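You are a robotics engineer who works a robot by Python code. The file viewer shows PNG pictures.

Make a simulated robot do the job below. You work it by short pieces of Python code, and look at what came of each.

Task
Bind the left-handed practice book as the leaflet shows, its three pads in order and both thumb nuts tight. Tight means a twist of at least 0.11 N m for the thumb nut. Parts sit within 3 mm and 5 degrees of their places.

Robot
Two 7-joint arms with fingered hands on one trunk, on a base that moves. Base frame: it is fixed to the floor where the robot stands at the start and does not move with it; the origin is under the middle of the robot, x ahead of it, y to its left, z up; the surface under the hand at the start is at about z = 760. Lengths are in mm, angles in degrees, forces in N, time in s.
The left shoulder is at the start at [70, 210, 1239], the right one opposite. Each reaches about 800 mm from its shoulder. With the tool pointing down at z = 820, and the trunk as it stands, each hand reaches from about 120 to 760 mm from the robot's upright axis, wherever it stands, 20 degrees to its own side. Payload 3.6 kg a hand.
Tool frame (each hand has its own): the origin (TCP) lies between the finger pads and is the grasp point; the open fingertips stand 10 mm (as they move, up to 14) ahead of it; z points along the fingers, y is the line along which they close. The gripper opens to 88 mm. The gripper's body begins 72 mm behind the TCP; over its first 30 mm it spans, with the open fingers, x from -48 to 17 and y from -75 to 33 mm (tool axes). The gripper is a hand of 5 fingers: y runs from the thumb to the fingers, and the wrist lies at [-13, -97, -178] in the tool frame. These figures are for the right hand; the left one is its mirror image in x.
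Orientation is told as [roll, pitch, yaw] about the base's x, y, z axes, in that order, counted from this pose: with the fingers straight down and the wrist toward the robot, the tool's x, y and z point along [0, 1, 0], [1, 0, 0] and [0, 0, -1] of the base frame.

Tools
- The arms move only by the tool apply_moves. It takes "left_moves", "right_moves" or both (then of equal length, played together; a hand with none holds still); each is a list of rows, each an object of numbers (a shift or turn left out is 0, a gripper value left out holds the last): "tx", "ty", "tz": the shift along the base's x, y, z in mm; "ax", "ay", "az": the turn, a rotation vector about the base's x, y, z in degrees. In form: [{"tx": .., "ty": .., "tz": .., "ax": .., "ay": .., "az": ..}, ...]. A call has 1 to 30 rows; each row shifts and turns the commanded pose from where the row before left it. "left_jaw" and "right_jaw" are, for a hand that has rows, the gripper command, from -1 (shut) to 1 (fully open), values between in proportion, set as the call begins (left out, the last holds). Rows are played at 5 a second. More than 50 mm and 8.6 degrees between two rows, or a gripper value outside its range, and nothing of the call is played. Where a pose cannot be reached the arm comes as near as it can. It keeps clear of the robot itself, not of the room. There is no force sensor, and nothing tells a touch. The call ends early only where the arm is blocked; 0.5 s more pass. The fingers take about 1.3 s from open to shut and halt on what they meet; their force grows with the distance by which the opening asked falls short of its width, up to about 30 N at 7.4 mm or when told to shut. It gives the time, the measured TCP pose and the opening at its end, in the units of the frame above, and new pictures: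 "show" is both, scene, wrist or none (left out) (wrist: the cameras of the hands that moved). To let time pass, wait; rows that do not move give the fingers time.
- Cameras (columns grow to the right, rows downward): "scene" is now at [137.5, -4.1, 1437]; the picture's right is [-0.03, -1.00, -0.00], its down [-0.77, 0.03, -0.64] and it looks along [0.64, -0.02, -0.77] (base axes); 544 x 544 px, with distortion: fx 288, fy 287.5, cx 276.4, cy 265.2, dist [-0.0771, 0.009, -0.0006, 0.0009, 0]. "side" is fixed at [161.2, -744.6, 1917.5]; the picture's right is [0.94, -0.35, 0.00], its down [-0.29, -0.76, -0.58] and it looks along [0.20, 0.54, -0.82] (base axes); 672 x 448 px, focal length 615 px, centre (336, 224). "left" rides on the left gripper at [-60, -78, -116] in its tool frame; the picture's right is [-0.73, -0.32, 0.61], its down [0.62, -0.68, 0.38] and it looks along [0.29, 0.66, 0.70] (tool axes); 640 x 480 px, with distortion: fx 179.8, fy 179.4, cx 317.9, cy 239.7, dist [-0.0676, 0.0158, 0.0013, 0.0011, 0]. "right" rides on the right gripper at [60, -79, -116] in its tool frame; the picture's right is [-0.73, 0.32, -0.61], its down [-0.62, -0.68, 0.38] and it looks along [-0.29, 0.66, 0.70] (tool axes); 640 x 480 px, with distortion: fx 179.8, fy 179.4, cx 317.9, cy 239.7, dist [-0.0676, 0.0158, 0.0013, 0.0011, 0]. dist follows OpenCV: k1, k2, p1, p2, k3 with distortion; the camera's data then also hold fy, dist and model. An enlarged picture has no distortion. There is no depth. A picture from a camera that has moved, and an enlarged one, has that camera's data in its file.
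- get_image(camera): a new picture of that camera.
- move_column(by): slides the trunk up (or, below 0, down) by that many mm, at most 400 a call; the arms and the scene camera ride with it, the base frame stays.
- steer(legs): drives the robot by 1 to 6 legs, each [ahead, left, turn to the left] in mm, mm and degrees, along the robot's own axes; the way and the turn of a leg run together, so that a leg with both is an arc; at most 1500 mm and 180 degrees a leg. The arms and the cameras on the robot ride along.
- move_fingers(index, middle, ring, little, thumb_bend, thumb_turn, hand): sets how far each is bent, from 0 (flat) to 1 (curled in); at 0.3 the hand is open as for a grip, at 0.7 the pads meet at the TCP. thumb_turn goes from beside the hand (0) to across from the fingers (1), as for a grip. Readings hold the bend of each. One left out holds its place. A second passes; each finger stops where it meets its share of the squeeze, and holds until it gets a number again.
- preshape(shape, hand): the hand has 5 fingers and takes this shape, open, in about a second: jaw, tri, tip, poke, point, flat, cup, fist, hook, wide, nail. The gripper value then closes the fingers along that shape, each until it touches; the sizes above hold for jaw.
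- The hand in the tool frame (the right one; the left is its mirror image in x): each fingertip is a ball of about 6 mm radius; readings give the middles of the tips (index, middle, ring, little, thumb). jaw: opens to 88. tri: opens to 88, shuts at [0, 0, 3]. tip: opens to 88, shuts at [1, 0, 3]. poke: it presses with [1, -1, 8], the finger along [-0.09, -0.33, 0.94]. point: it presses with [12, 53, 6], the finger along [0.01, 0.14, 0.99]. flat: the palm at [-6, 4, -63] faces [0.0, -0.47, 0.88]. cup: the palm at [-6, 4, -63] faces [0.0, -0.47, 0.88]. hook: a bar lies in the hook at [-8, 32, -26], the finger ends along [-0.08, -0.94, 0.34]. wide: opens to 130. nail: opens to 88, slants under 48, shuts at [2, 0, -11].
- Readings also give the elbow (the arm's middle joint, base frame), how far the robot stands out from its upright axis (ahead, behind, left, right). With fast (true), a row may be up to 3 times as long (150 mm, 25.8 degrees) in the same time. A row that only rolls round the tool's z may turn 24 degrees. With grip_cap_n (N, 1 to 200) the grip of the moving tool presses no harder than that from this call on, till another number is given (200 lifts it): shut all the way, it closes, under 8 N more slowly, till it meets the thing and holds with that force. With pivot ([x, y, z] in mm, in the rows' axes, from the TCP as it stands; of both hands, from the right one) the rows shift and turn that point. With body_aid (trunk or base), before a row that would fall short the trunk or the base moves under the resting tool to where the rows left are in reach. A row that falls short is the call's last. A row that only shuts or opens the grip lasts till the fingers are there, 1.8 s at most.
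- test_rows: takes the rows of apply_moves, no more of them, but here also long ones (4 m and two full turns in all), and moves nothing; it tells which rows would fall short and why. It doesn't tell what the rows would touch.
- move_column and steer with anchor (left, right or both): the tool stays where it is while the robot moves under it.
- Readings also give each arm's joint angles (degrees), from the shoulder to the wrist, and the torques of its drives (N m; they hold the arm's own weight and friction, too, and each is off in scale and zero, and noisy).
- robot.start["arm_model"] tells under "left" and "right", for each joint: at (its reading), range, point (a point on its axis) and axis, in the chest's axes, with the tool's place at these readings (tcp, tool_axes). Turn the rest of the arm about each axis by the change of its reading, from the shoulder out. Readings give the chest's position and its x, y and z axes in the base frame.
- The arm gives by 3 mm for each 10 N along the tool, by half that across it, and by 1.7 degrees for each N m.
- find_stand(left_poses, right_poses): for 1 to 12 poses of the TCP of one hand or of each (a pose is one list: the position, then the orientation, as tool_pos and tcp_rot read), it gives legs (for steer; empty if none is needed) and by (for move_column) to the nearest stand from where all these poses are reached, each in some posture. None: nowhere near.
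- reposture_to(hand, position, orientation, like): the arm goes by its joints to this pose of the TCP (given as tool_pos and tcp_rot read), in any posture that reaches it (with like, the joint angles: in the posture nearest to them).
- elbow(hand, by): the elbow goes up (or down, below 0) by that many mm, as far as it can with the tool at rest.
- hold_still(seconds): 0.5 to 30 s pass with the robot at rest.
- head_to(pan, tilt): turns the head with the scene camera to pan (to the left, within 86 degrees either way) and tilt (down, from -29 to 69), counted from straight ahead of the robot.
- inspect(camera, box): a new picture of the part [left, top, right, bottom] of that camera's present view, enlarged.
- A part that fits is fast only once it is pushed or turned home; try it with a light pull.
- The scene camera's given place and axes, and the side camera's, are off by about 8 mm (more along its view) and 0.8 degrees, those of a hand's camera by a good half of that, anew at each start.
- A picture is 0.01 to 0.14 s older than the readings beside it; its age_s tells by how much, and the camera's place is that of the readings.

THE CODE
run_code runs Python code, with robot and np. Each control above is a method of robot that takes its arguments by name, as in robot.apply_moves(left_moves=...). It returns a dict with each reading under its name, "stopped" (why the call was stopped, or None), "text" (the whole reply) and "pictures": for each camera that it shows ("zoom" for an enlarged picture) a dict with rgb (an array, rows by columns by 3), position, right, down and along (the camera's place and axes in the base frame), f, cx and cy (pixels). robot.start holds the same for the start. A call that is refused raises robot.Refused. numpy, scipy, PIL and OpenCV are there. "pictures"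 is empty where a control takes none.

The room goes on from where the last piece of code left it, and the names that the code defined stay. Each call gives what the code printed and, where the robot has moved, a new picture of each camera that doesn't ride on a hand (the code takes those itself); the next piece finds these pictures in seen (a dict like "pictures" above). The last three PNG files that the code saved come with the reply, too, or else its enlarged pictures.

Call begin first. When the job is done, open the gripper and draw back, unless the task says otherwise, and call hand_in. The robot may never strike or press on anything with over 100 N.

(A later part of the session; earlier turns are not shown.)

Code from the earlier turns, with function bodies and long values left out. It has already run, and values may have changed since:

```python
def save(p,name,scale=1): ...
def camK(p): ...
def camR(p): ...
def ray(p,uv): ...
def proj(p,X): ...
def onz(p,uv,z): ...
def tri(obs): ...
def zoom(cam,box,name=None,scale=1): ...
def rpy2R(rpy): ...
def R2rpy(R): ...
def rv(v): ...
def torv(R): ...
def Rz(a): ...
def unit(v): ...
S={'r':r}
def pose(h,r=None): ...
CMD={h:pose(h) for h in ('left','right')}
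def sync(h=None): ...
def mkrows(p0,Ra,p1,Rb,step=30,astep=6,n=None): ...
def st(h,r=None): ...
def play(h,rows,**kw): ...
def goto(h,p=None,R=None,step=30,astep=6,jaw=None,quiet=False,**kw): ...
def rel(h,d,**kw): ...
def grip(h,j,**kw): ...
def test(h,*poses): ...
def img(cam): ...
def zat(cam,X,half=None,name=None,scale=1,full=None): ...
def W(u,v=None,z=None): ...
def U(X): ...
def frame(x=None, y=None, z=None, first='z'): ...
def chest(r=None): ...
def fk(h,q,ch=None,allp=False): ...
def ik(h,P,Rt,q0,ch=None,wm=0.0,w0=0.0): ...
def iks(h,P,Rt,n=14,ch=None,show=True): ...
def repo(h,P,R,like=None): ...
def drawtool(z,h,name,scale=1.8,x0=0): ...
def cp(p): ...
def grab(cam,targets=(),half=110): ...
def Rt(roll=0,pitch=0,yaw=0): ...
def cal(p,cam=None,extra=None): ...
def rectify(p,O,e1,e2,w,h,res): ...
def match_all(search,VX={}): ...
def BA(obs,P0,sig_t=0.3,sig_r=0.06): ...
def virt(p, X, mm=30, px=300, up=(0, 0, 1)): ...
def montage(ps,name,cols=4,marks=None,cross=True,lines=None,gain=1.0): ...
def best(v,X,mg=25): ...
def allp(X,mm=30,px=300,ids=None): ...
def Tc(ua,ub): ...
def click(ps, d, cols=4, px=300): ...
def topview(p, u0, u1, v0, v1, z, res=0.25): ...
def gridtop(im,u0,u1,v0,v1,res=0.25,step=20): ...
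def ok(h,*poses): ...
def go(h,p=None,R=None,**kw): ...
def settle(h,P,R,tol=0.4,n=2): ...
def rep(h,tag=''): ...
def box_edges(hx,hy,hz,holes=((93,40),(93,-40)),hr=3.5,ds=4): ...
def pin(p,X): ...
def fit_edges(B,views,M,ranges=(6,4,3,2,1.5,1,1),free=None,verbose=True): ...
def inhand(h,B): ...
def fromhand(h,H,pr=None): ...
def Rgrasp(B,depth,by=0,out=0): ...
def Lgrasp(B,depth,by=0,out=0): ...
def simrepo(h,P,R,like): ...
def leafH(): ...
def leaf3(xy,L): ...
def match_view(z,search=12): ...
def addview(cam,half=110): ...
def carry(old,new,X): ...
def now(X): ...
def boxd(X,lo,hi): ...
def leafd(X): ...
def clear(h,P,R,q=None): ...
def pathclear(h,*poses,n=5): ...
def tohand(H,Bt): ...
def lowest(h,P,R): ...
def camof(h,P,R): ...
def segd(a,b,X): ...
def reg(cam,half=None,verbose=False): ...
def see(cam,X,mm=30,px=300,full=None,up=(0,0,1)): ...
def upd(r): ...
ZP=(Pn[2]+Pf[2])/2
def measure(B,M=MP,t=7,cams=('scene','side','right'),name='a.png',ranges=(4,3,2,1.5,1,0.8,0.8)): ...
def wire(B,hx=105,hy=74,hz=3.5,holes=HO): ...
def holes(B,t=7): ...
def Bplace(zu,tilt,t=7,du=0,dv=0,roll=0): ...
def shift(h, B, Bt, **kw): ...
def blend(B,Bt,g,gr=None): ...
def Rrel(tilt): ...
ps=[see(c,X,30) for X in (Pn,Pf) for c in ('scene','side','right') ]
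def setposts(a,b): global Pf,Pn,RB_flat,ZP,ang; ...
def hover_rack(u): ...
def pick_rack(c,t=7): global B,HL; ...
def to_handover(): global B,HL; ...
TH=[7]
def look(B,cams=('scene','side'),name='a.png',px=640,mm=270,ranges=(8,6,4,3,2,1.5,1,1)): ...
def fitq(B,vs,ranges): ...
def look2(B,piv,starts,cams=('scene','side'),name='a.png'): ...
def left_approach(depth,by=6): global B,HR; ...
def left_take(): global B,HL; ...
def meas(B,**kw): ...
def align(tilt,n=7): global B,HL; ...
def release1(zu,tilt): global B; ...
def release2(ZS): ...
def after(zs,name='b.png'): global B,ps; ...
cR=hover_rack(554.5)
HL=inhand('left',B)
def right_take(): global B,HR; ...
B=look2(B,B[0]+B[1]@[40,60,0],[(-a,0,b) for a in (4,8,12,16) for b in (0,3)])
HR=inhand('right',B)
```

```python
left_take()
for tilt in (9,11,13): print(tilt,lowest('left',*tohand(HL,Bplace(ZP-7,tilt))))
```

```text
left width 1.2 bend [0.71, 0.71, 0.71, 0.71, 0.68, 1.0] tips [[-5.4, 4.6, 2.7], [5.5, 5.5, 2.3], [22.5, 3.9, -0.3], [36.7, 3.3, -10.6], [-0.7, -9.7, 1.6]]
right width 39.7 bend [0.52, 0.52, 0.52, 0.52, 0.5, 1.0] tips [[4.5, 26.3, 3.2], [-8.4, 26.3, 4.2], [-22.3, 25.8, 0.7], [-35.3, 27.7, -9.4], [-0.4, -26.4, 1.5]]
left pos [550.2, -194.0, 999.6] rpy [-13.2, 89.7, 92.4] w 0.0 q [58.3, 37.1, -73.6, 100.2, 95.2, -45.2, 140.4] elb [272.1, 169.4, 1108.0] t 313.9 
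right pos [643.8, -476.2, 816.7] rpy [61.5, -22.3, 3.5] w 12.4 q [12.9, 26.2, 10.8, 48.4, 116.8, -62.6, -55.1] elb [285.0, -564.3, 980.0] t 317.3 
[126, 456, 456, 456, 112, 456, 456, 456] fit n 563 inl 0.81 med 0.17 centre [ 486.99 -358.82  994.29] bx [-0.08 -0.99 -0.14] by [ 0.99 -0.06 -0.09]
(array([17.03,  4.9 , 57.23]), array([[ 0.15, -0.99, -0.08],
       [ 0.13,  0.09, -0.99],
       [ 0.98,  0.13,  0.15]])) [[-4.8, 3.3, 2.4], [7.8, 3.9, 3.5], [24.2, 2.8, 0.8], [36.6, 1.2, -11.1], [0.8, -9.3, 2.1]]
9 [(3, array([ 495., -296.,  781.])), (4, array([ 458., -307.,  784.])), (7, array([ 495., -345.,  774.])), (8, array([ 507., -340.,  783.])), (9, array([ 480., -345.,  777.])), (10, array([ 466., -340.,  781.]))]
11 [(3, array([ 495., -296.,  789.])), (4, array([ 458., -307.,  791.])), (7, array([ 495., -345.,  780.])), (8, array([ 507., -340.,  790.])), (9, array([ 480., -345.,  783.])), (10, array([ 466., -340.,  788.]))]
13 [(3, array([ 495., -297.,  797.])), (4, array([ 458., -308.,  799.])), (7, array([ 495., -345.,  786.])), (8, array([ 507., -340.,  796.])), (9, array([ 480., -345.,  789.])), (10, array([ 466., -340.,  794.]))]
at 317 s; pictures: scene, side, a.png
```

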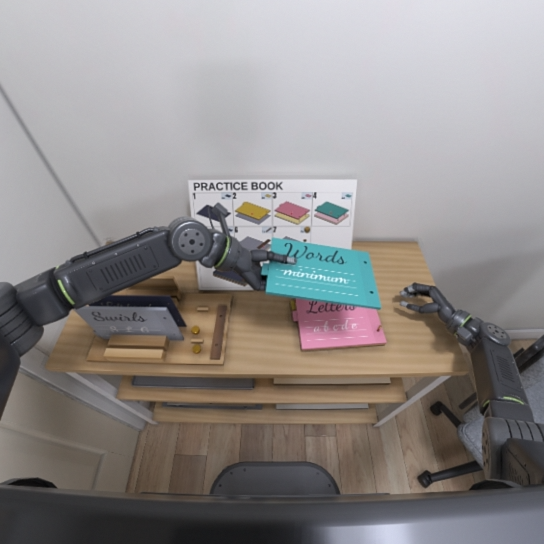

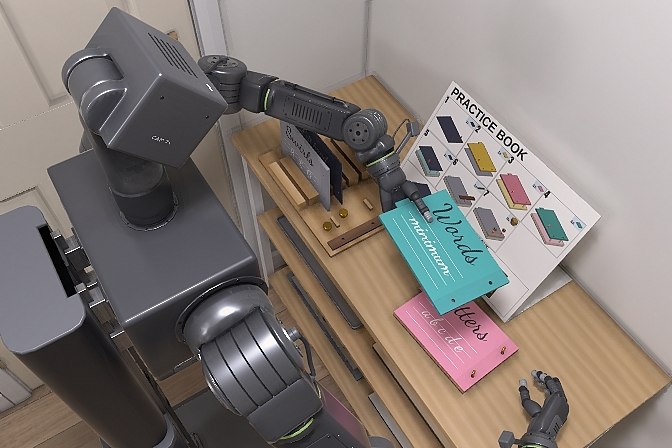

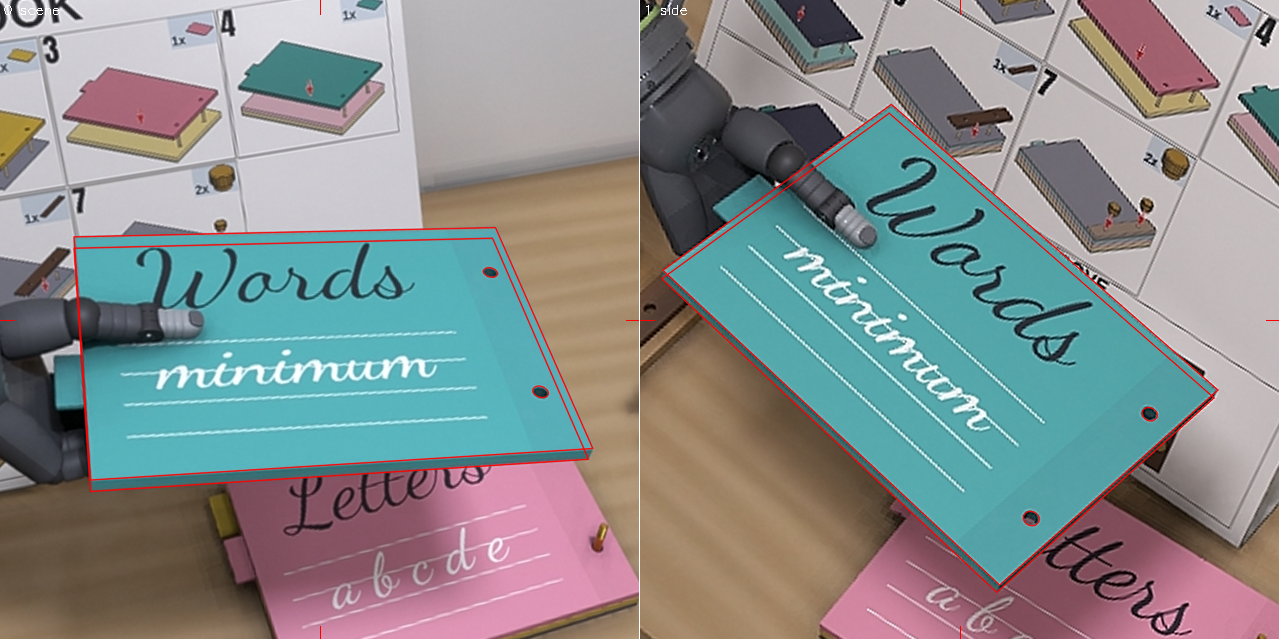

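```python
align(10)
```

```text
left clear {'table': (39, 7), 'rack': (39, 'fa0.5')} q [ 43.  19. -76.  78.  73. -30. 140.]
fit n 557 inl 0.90 med 0.13 centre [ 500.59 -430.81  892.04] bx [ 0.06 -0.98 -0.18] by [ 1.    0.07 -0.01]
fit n 1274 inl 0.85 med 0.16 centre [ 501.88 -429.53  837.41] bx [ 0.07 -0.98 -0.18] by [ 1.    0.07 -0.01]
holes near/far (right,far,up): [[-0.98, 0.87, 15.72], [-1.3, 1.1, 14.71]] tilt 10.3
fit n 1284 inl 0.85 med 0.14 centre [ 501.95 -430.79  830.22] bx [ 0.07 -0.98 -0.17] by [ 1.    0.07 -0.01]
holes near/far (right,far,up): [[0.44, 1.04, 8.89], [-0.02, 1.27, 7.99]] tilt 10.0
fit n 1277 inl 0.86 med 0.15 centre [ 500.26 -430.38  827.07] bx [ 0.06 -0.98 -0.18] by [ 1.    0.07 -0.  ]
holes near/far (right,far,up): [[-0.51, -1.29, 5.13], [-0.24, -1.06, 4.88]] tilt 10.2
fit n 1283 inl 0.88 med 0.14 centre [ 500.61 -430.17  825.67] bx [ 0.06 -0.98 -0.18] by [ 1.    0.07 -0.  ]
holes near/far (right,far,up): [[-0.7, -0.96, 3.76], [-0.42, -0.73, 3.47]] tilt 10.2
fit n 1283 inl 0.87 med 0.15 centre [ 500.65 -430.1   825.66] bx [ 0.06 -0.98 -0.18] by [ 1.    0.07 -0.  ]
holes near/far (right,far,up): [[-0.76, -0.89, 3.73], [-0.48, -0.66, 3.46]] tilt 10.2
fit n 1289 inl 0.86 med 0.15 centre [ 501.48 -429.77  825.58] bx [ 0.07 -0.98 -0.17] by [ 1.    0.07 -0.  ]
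holes near/far (right,far,up): [[-0.75, 0.47, 3.95], [-0.9, 0.69, 3.76]] tilt 10.0
fit n 1285 inl 0.86 med 0.15 centre [ 501.5  -429.79  825.64] bx [ 0.07 -0.98 -0.17] by [ 1.    0.07 -0.  ]
holes near/far (right,far,up): [[-0.73, 0.46, 4.0], [-0.86, 0.69, 3.83]] tilt 10.0
fit n 1288 inl 0.86 med 0.15 centre [ 500.84 -430.61  825.21] bx [ 0.07 -0.98 -0.17] by [ 1.    0.07 -0.  ]
holes near/far (right,far,up): [[0.03, -0.27, 3.59], [-0.08, -0.05, 3.43]] tilt 9.9
aligned
 meas [ 505.03 -371.44  833.8 ] cmd [ 505.44 -371.21  832.75] d [-0.41 -0.23  1.05] rot [0.38 0.21 0.4 ] q [46.5, 19.6, -84.2, 77.0, 75.8, -22.8, 141.4] 328.8
at 329 s; pictures: scene, side, a.png
```

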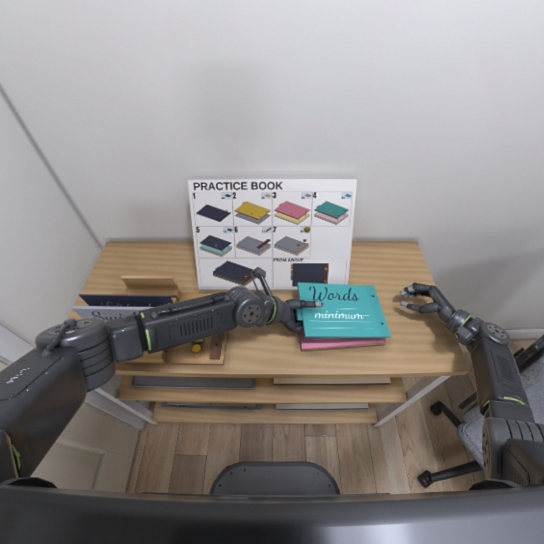

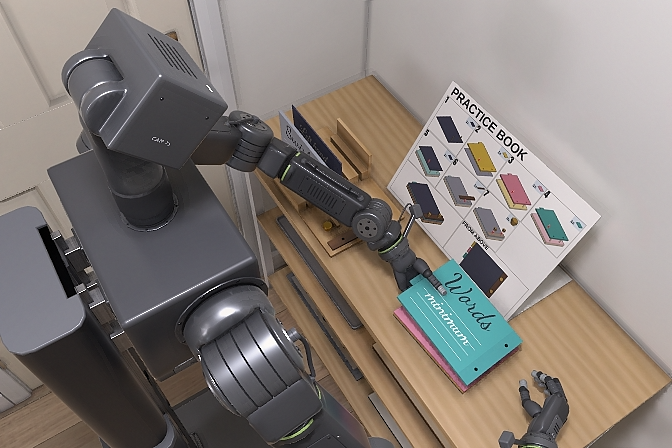

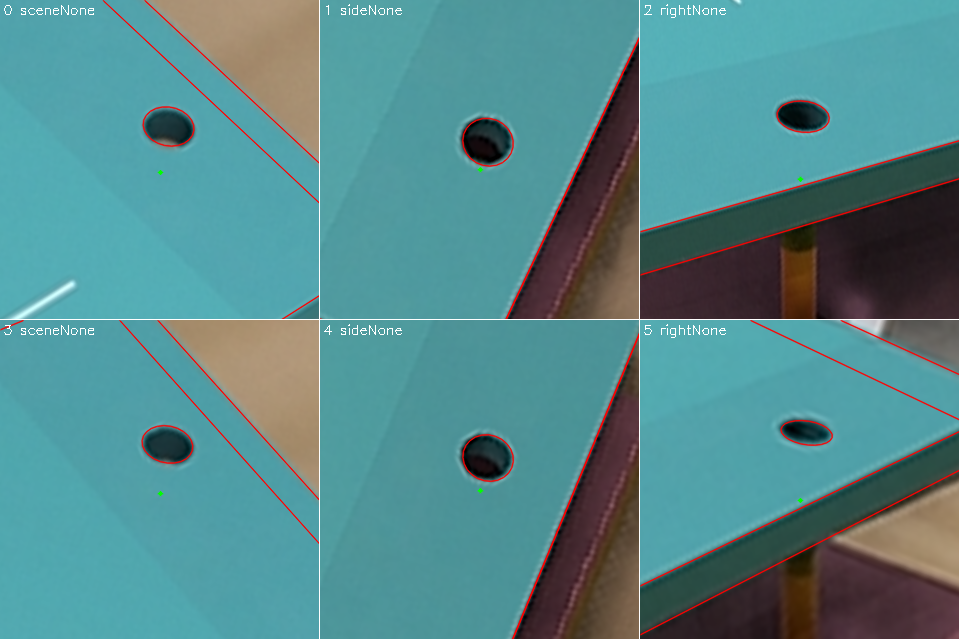

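```python
rel('left',W(0,0.4,-7.5),step=2,quiet=True); upd(robot.hold_still(seconds=0.5))
B=meas(fromhand('left',HL)); HL=inhand('left',B); rep('left'); print(lowest('left',*pose('left')))
```

```text
fit n 1286 inl 0.88 med 0.14 centre [ 500.92 -429.93  818.15] bx [ 0.07 -0.98 -0.17] by [ 1.    0.07 -0.01]
holes near/far (right,far,up): [[-0.79, -0.56, -3.31], [-0.68, -0.33, -4.14]] tilt 10.1
 meas [ 506.17 -371.36  827.  ] cmd [ 505.44 -370.81  825.25] d [ 0.72 -0.55  1.75] rot [0.38 0.21 0.4 ] q [46.0, 19.1, -84.1, 75.5, 77.6, -22.2, 138.8] 330.4
[(3, array([ 496., -296.,  789.])), (4, array([ 459., -307.,  790.])), (7, array([ 496., -345.,  781.])), (8, array([ 508., -340.,  790.])), (9, array([ 481., -345.,  783.])), (10, array([ 466., -340.,  788.]))]
at 330 s; pictures: scene, side, a.png
```

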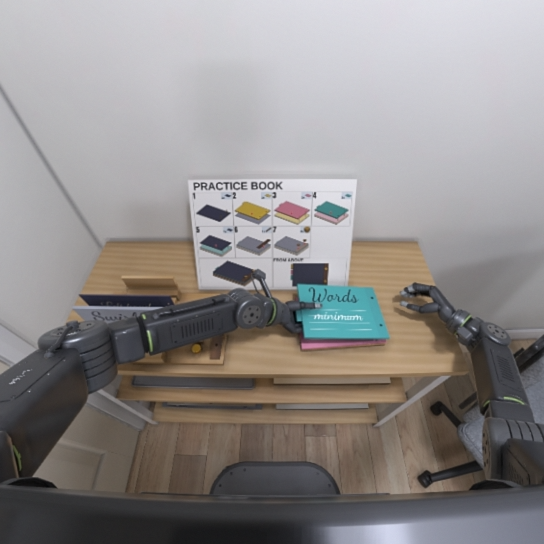

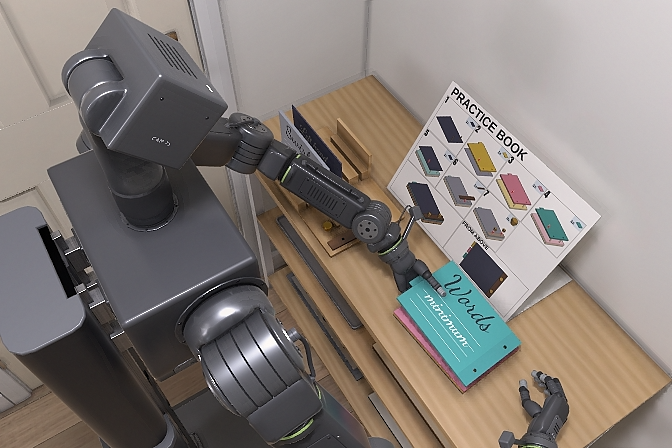

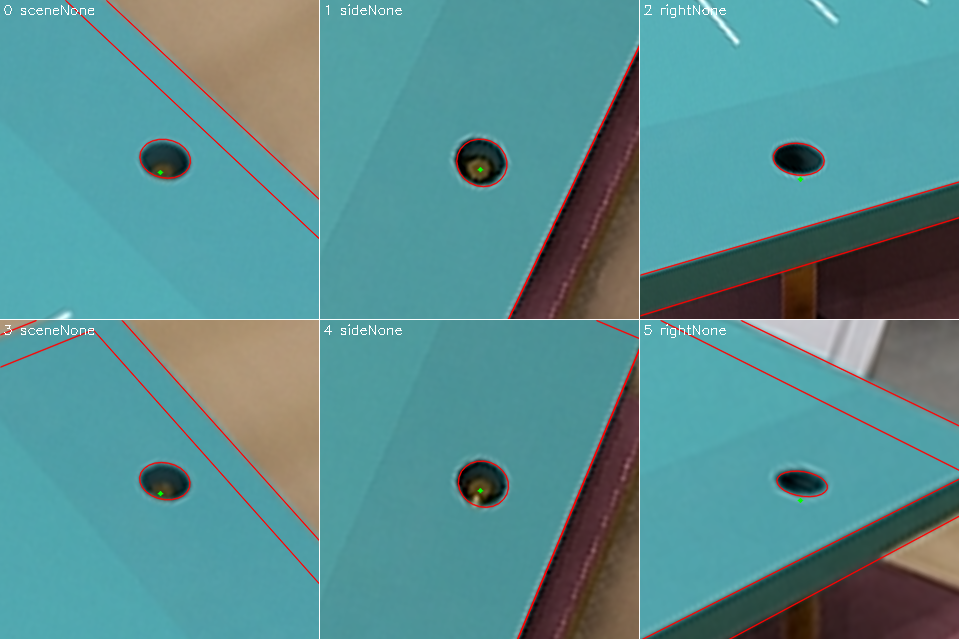

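```python
release1(-10,12.5); release2(777)
```

```text
fit n 1292 inl 0.89 med 0.14 centre [ 501.21 -430.89  815.23] bx [ 0.07 -0.97 -0.21] by [1.   0.07 0.  ]
holes near/far (right,far,up): [[-0.52, 0.08, -10.06], [-0.6, 0.31, -10.04]] tilt 12.2
[(3, array([ 496., -296.,  790.])), (4, array([ 459., -307.,  791.])), (7, array([ 496., -345.,  780.])), (8, array([ 508., -340.,  790.])), (9, array([ 481., -345.,  783.])), (10, array([ 466., -340.,  787.]))]
[array([ 509., -340.,  788.]), array([ 494., -343.,  787.]), array([ 480., -340.,  787.]), array([ 467., -329.,  798.]), array([ 505., -378.,  880.])]
at 341 s; pictures: scene, side, a.png, b.png
```

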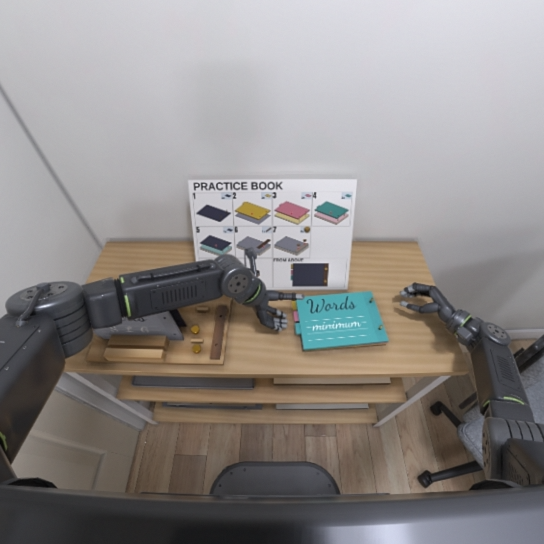

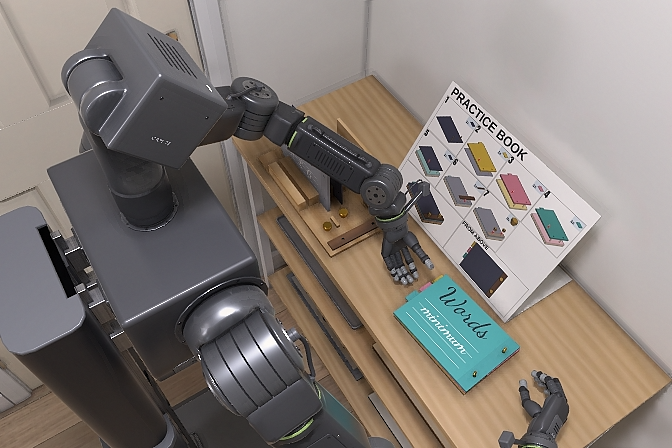

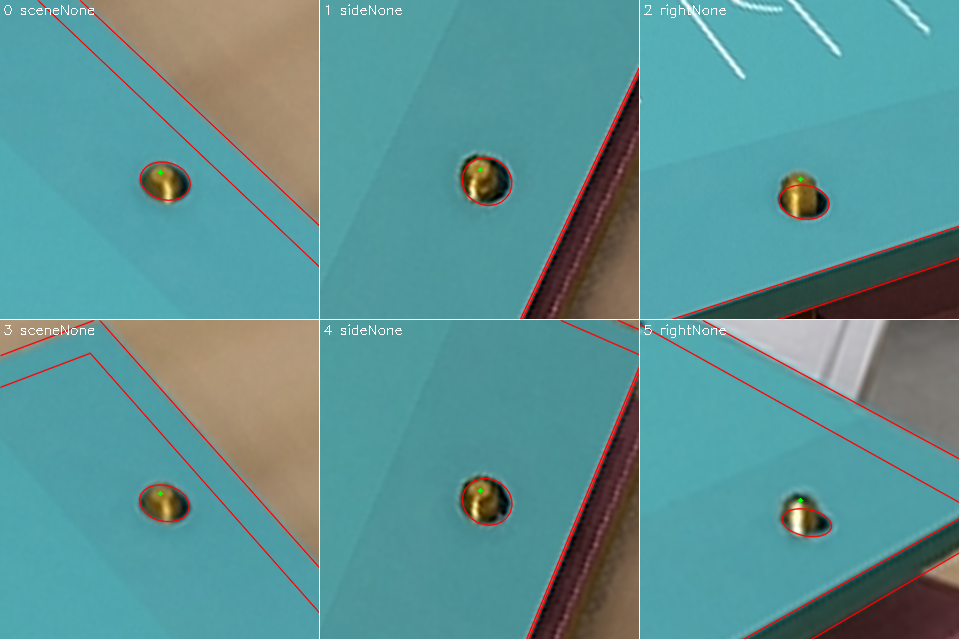

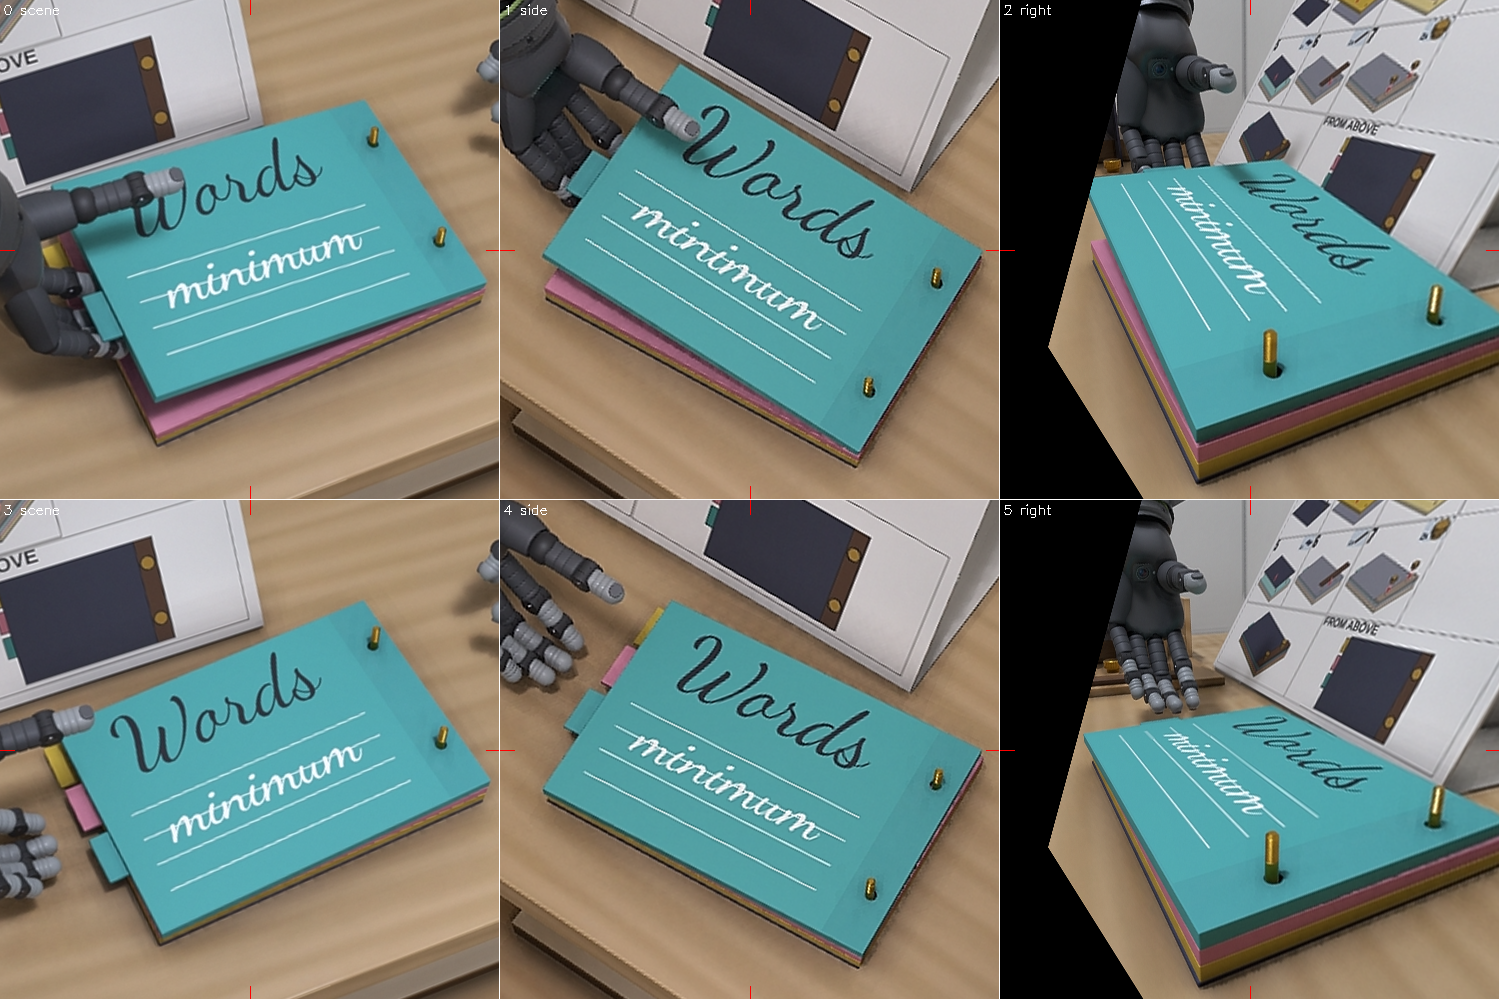

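```python
after(777)
montage([see(c,W(430,-330,775),70,500) for c in ('scene','side','right')],'a.png')
```

```text
fit n 883 inl 0.81 med 0.20 centre [ 499.69 -431.27  780.59] bx [ 0.09 -1.   -0.  ] by [ 1.    0.09 -0.  ]
[[  3.41   0.49 -25.13]
 [  1.63   0.7  -25.34]] 0.014058063941949136
at 342 s; pictures: scene, side, b.png, a.png
```

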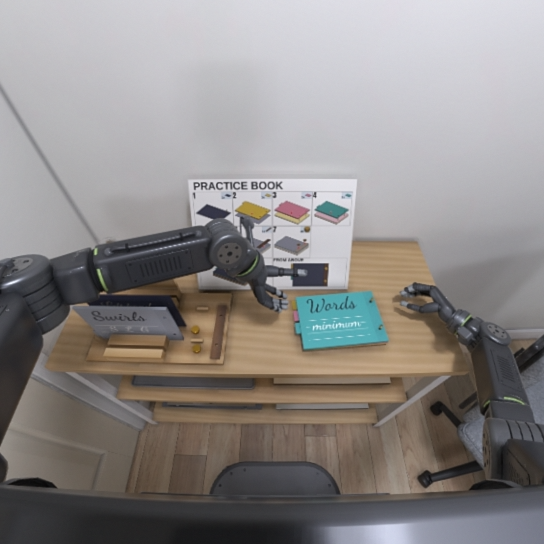

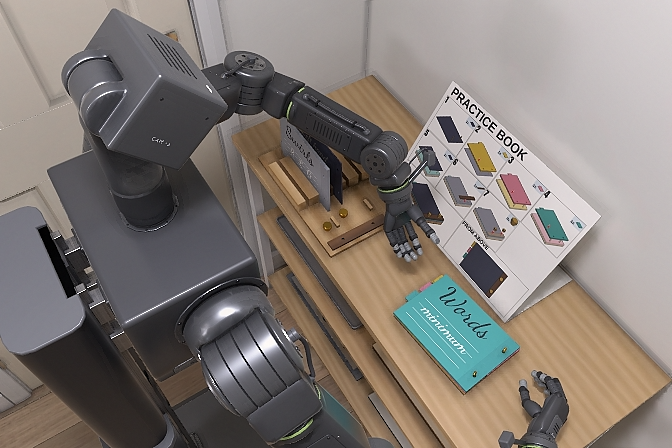

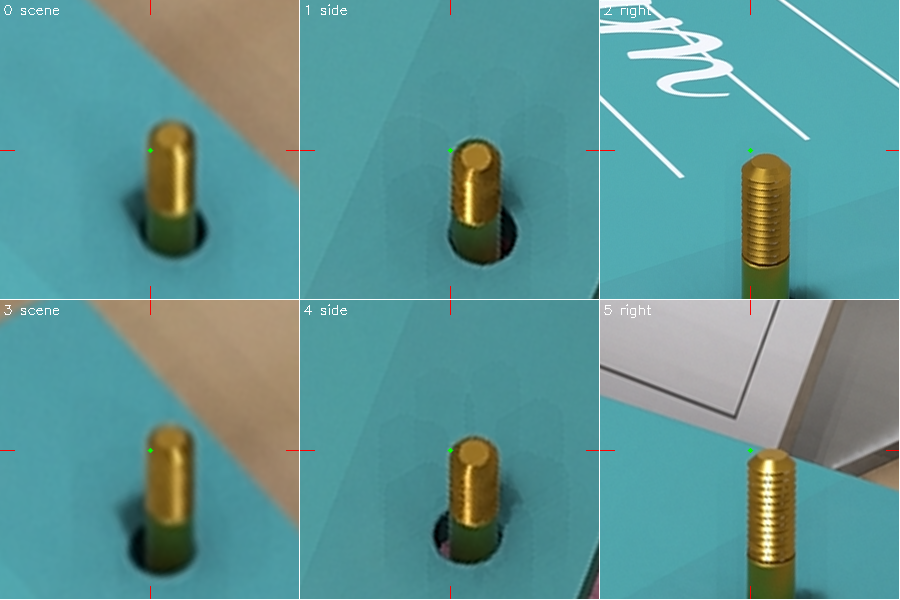

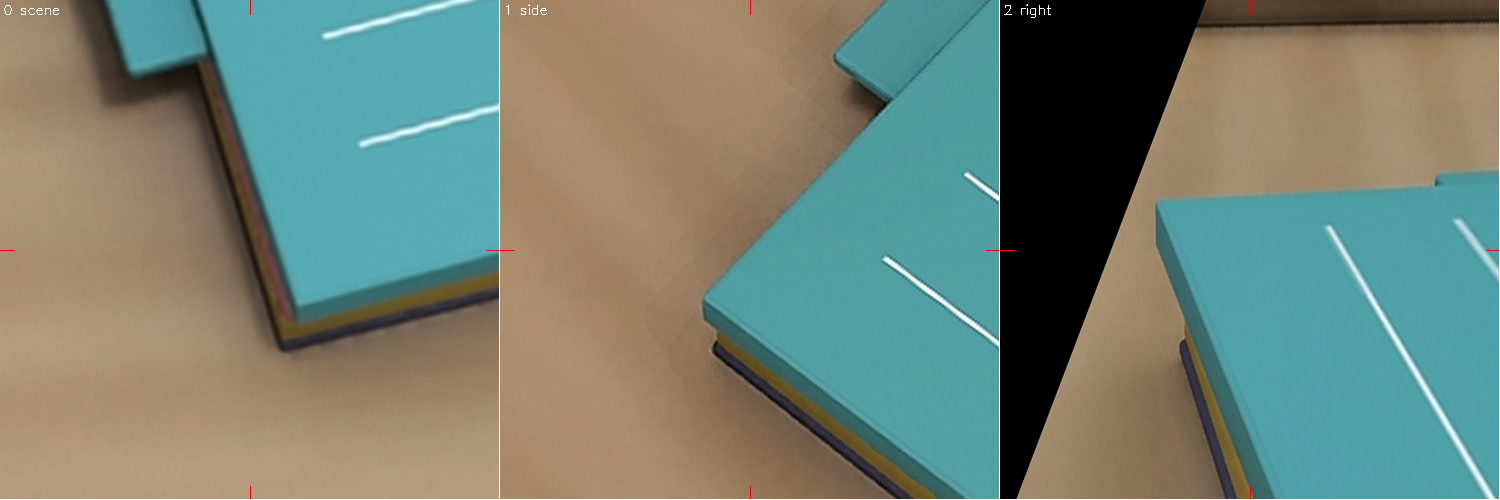

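```python
setposts(click(ps,[(171,135),(476,156),(766,161)],3),click(ps,[(170,439),(473,453),(772,454)],3))
TH[0]=3
cR=hover_rack(479.5)
grip('left',-0.72)
```

```text
[ 467.92 -526.27  802.33] err [0.25 0.19 0.08]
[ 547.54 -520.48  802.46] err [0.29 0.2  0.17]
ang 4.154549198083032 ZP 802.3936009302679 d 79.83080670501103
left pos [520.4, -97.8, 1009.6] rpy [-40.1, -5.1, 11.9] w 88.1 q [79.5, 55.5, -100.3, 125.5, 24.5, -38.0, 113.6] elb [222.2, 235.3, 1196.5] t 345.3 
left width 17.6 bend [0.63, 0.63, 0.95, 0.96, 0.63, 1.0] tips [[-6.9, 13.8, 3.8], [7.9, 13.7, 3.6], [21.2, -5.6, -45.9], [30.5, -6.5, -52.3], [-0.5, -15.3, 2.5]]
left clear {'rack': (36, 7), 'wall': (39, 'fa1.0')} q [  81.   79. -107.  120.   32.  -44.   69.]
left pos [456.3, 161.8, 998.1] rpy [-0.2, -5.2, 11.6] w 17.7 q [95.6, 83.2, -110.4, 125.1, 45.5, -49.7, 59.7] elb [85.9, 272.0, 1235.5] t 350.9 
left pos [458.0, 160.5, 932.6] rpy [-0.3, -5.1, 11.5] w 17.7 q [87.7, 78.5, -115.8, 120.0, 30.4, -42.4, 72.0] elb [107.9, 272.3, 1225.5] t 352.4 
 meas [480.92  65.13 932.6 ] cmd [480.11  65.74 933.04] d [ 0.81 -0.61 -0.44] rot [-0.3  -0.1  -0.13] q [87.7, 78.5, -115.8, 120.0, 30.4, -42.4, 72.0] 352.4
left width 11.2 bend [0.64, 0.65, 0.95, 0.96, 0.65, 1.0] tips [[-7.0, 11.6, 3.3], [7.2, 11.5, 2.5], [21.1, -5.6, -47.3], [31.5, -6.3, -51.1], [0.7, -10.2, 2.3]]
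at 353 s; pictures: scene, side, a.png
```

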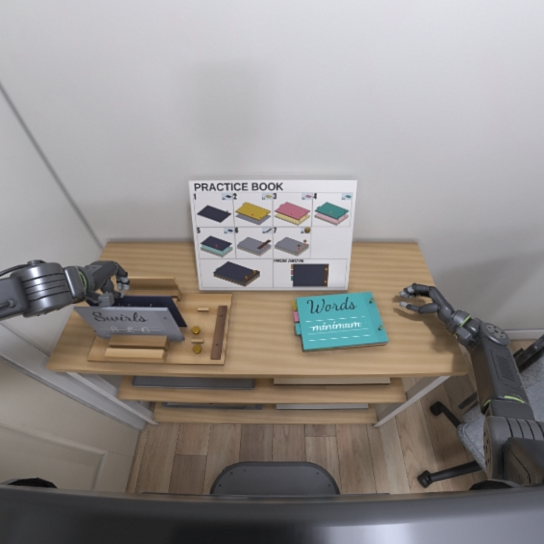

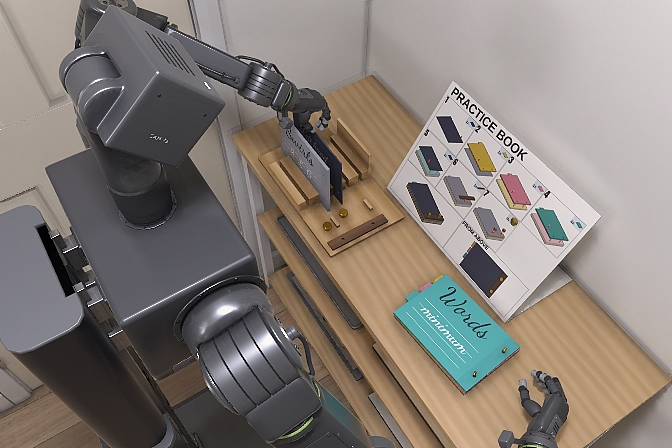

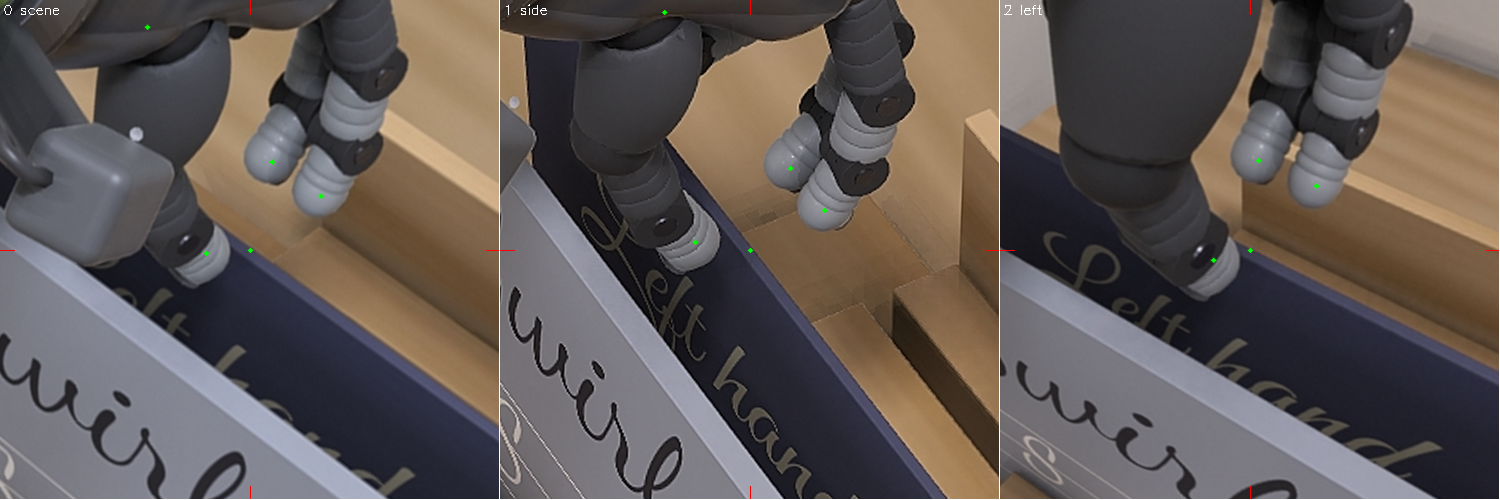

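```python
pick_rack(cR)
montage([see(c,W(480,66,900),280,600) for c in ('scene','side','left')],'b.png')
```

```text
meas [480.35  65.35 910.5 ] cmd [480.11  66.24 912.04] d [ 0.25 -0.89 -1.54] rot [-0.3  -0.2  -0.03] q [84.2, 76.8, -115.9, 117.9, 25.8, -40.7, 76.0] 354.5
left width 0.0 bend [0.7, 0.71, 0.99, 0.99, 0.71, 1.0] tips [[-6.8, 3.7, 3.1], [7.8, 4.5, 3.3], [20.8, -5.7, -50.7], [30.0, -6.4, -55.6], [1.3, -4.7, 1.7]]
[[-6.8, 3.7, 3.1], [7.8, 4.5, 3.3], [21.1, -5.1, -54.9], [30.5, -4.7, -59.1], [1.3, -3.7, 1.9]]
at 358 s; pictures: scene, side, b.png
```

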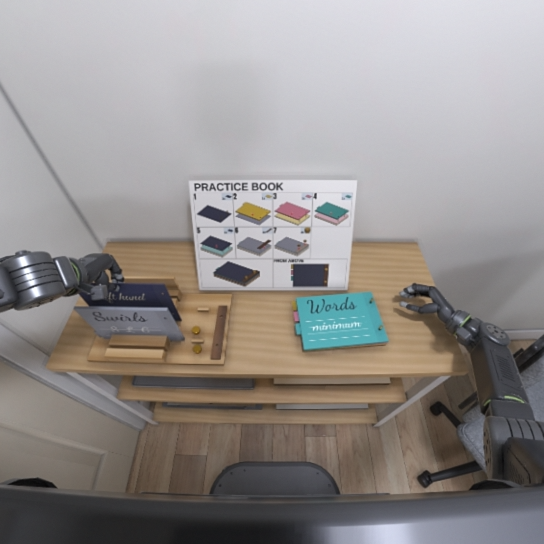

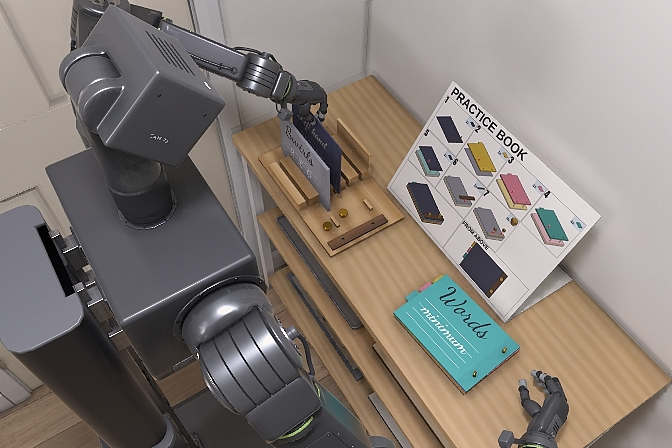

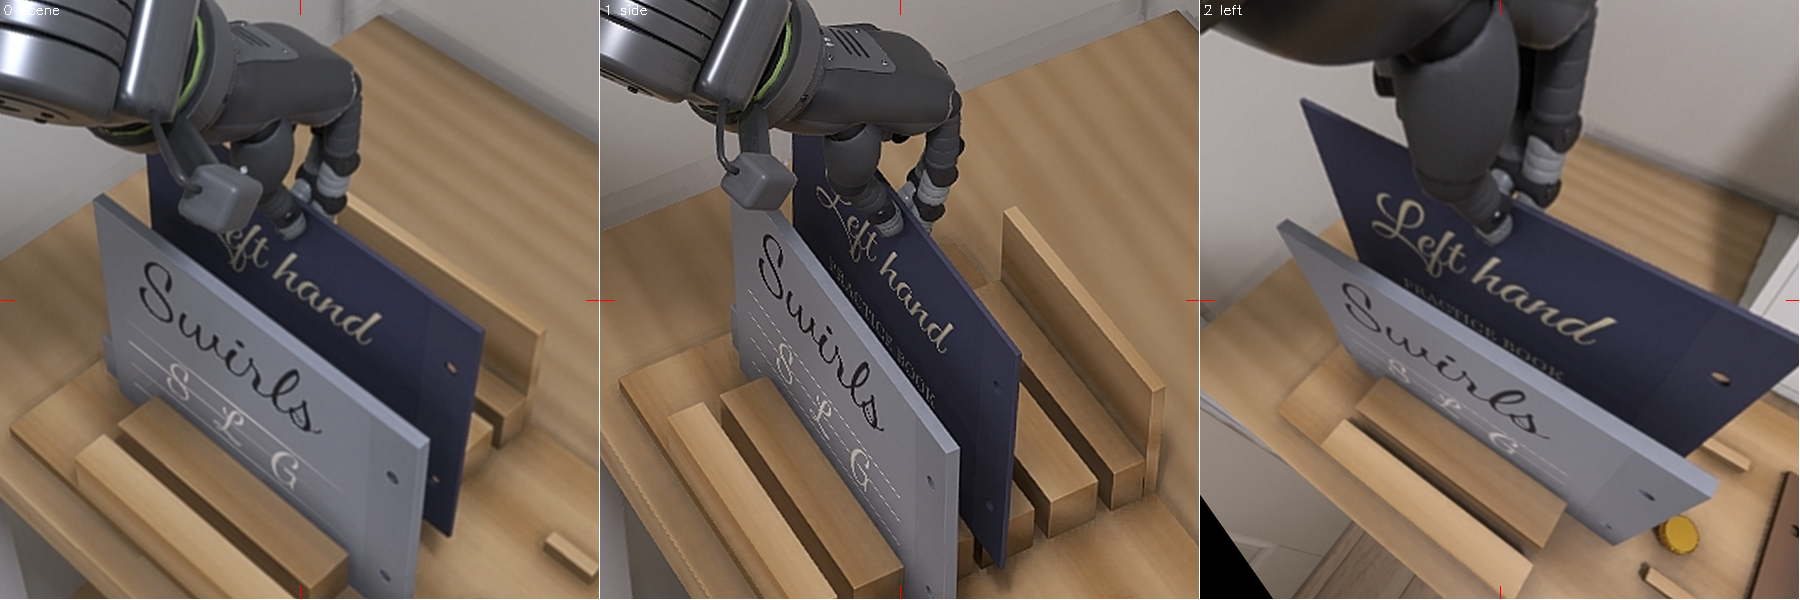

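```python
B=look2(fromhand('left',HL),pose('left')[0],[(0,a,0) for a in (-8,-4,0,4,8)],cams=('scene','side','left'),name='b.png'); HL=inhand('left',B)
go('left',CMD['left'][0]+W(15,0,15),step=8,quiet=True)
to_handover()
B=look2(fromhand('left',HL),pose('left')[0],[(b,a,0) for a in (-6,0,6) for b in (-4,4)]); HL=inhand('left',B); print(HL)
```

```text
[250, 438, 441, 381, 188] fit n 616 inl 0.72 med 0.18 centre [479.08  66.79 889.07] bx [-0.02 -1.    0.  ] by [0.02 0.   1.  ]
left pos [548.5, -231.7, 1092.8] rpy [-0.1, -5.2, 11.5] w 0.0 q [119.8, 3.7, -114.4, 106.1, 69.8, -69.8, 108.7] elb [351.5, 13.8, 1382.9] t 366.7 
[409, 404, 437, 437, 301, 437] fit n 500 inl 0.87 med 0.15 centre [ 489.46 -335.51 1026.39] bx [-0.05 -1.   -0.  ] by [ 0.04 -0.01  1.  ]
(array([ 1.86, -7.27, 66.02]), array([[-1.  , -0.01,  0.05],
       [-0.05,  0.13, -0.99],
       [ 0.  , -0.99, -0.13]]))
at 367 s; pictures: scene, side, b.png, a.png
```

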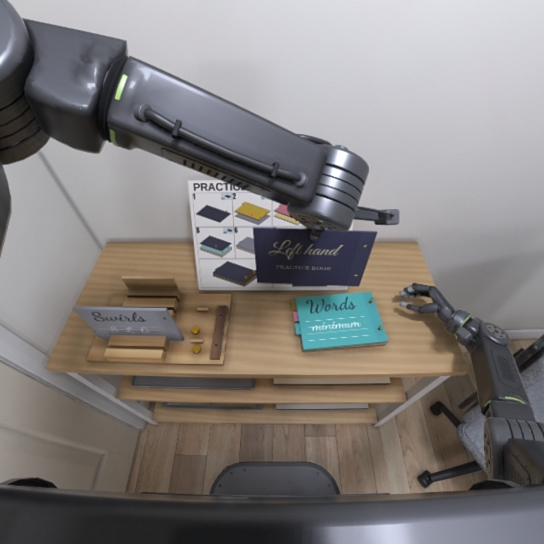

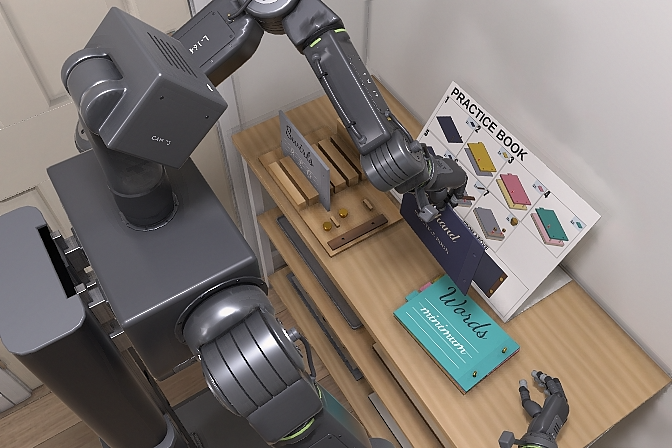

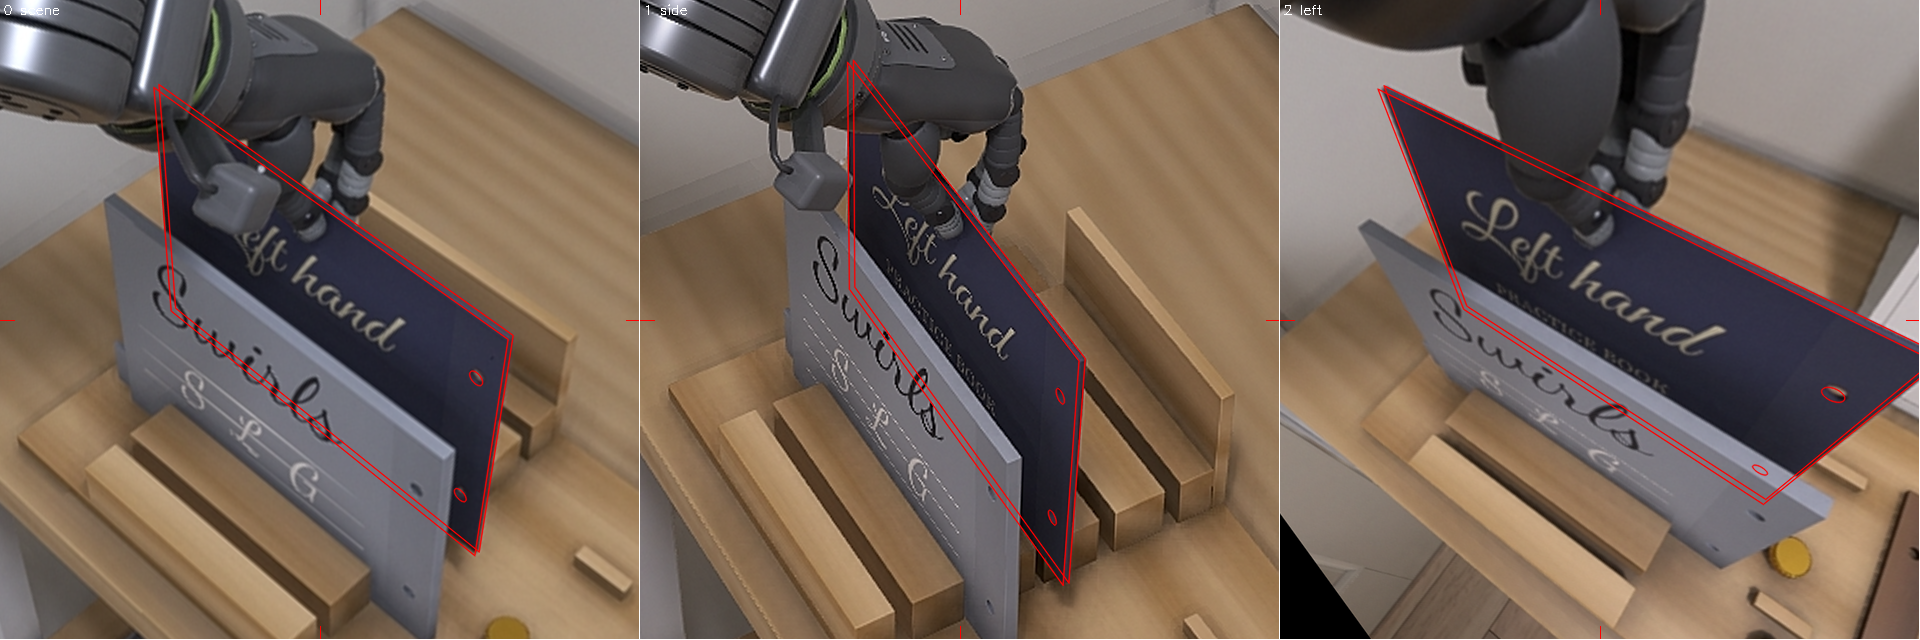

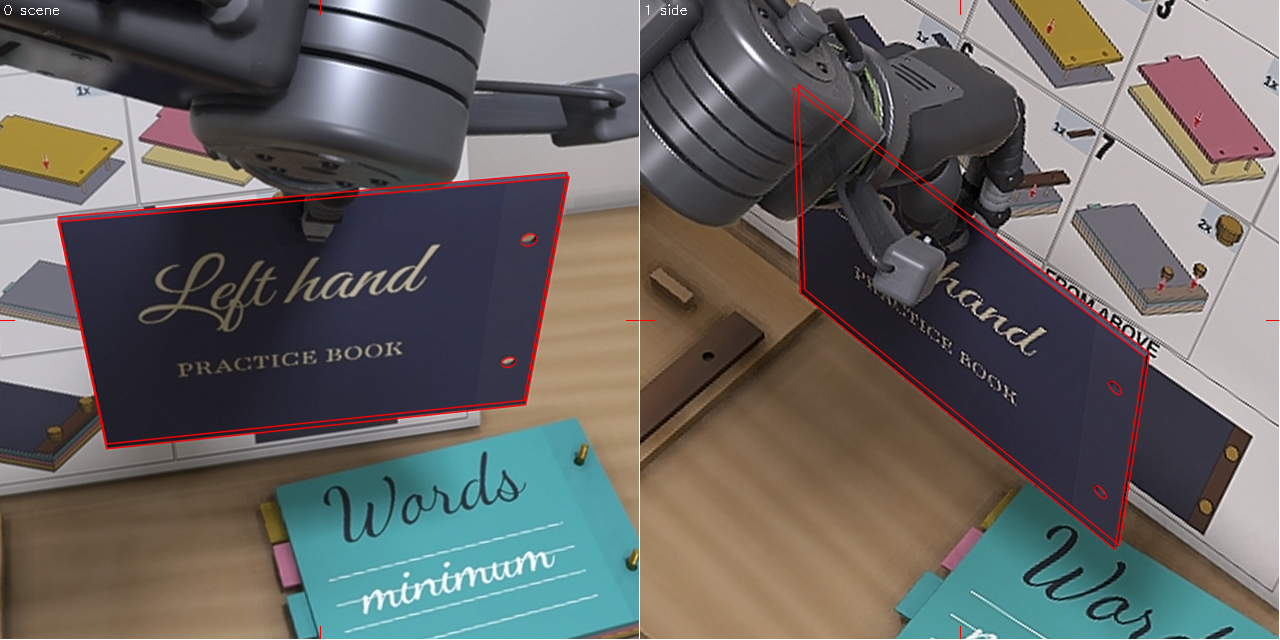

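```python
right_take()
B=look2(B,pose('right')[0],[(-a,c,0) for a in (-5,0,5,10) for c in (-4,0,4)],name='b.png'); HR=inhand('right',B); print(HR,S['r']['right_fingertips'])
```

```text
fit n 507 inl 0.84 med 0.15 centre [ 489.46 -335.87 1026.37] bx [-0.05 -1.   -0.  ] by [ 0.04 -0.    1.  ]
right pos [554.8, -280.3, 1026.3] rpy [90.0, 2.3, 8.4] w 38.6 q [-0.3, 38.1, -12.8, 111.4, 107.7, -28.3, 23.1] elb [232.1, -620.9, 998.3] t 373.3 
 meas [ 487.11 -386.13 1026.3 ] cmd [ 486.75 -386.79 1026.37] d [ 0.36  0.66 -0.07] rot [ 0.01  0.21 -0.15] q [-0.3, 38.1, -12.8, 111.4, 107.7, -28.3, 23.1] 373.3
fit n 675 inl 0.76 med 0.21 centre [ 489.63 -335.14 1026.64] bx [-0.03 -1.   -0.  ] by [ 0.03 -0.01  1.  ]
[ 0.32 -0.34 51.06]
right width 0.2 bend [0.7, 0.71, 0.71, 0.71, 0.7, 1.0] tips [[6.1, 3.3, 3.9], [-10.3, 4.1, 1.8], [-23.7, 3.6, -0.1], [-36.7, 2.9, -10.5], [0.3, -5.8, 2.6]]
left width 28.0 bend [0.58, 0.58, 0.95, 0.96, 0.56, 1.0] tips [[-6.9, 19.6, 4.3], [8.6, 18.5, 2.9], [20.0, -5.5, -46.7], [31.0, -7.1, -51.7], [0.4, -19.9, 2.4]]
[424, 423, 424, 423, 423, 423, 406, 423, 423] fit n 496 inl 0.86 med 0.12 centre [ 485.97 -335.05 1024.4 ] bx [ 0.03 -1.    0.05] by [0.24 0.06 0.97]
(array([-2.01, -3.49, 51.19]), array([[ 0.05,  0.98,  0.21],
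       [ 0.08,  0.21, -0.97],
       [-1.  ,  0.07, -0.07]]))
[415, 415, 415, 412, 409, 415, 405, 411, 414, 396, 402, 400] fit n 493 inl 0.84 med 0.13 centre [ 485.93 -335.07 1024.45] bx [ 0.03 -1.    0.05] by [0.24 0.06 0.97]
(array([-1.96, -3.53, 51.17]), array([[ 0.05,  0.98,  0.21],
       [ 0.08,  0.21, -0.97],
       [-1.  ,  0.07, -0.07]])) [[4.6, 6.5, 4.5], [-6.3, 3.5, 2.9], [-22.8, 1.3, -0.8], [-35.0, 1.0, -12.0], [2.5, -4.2, 3.2]]
at 379 s; pictures: scene, side, a.png, b.png
```

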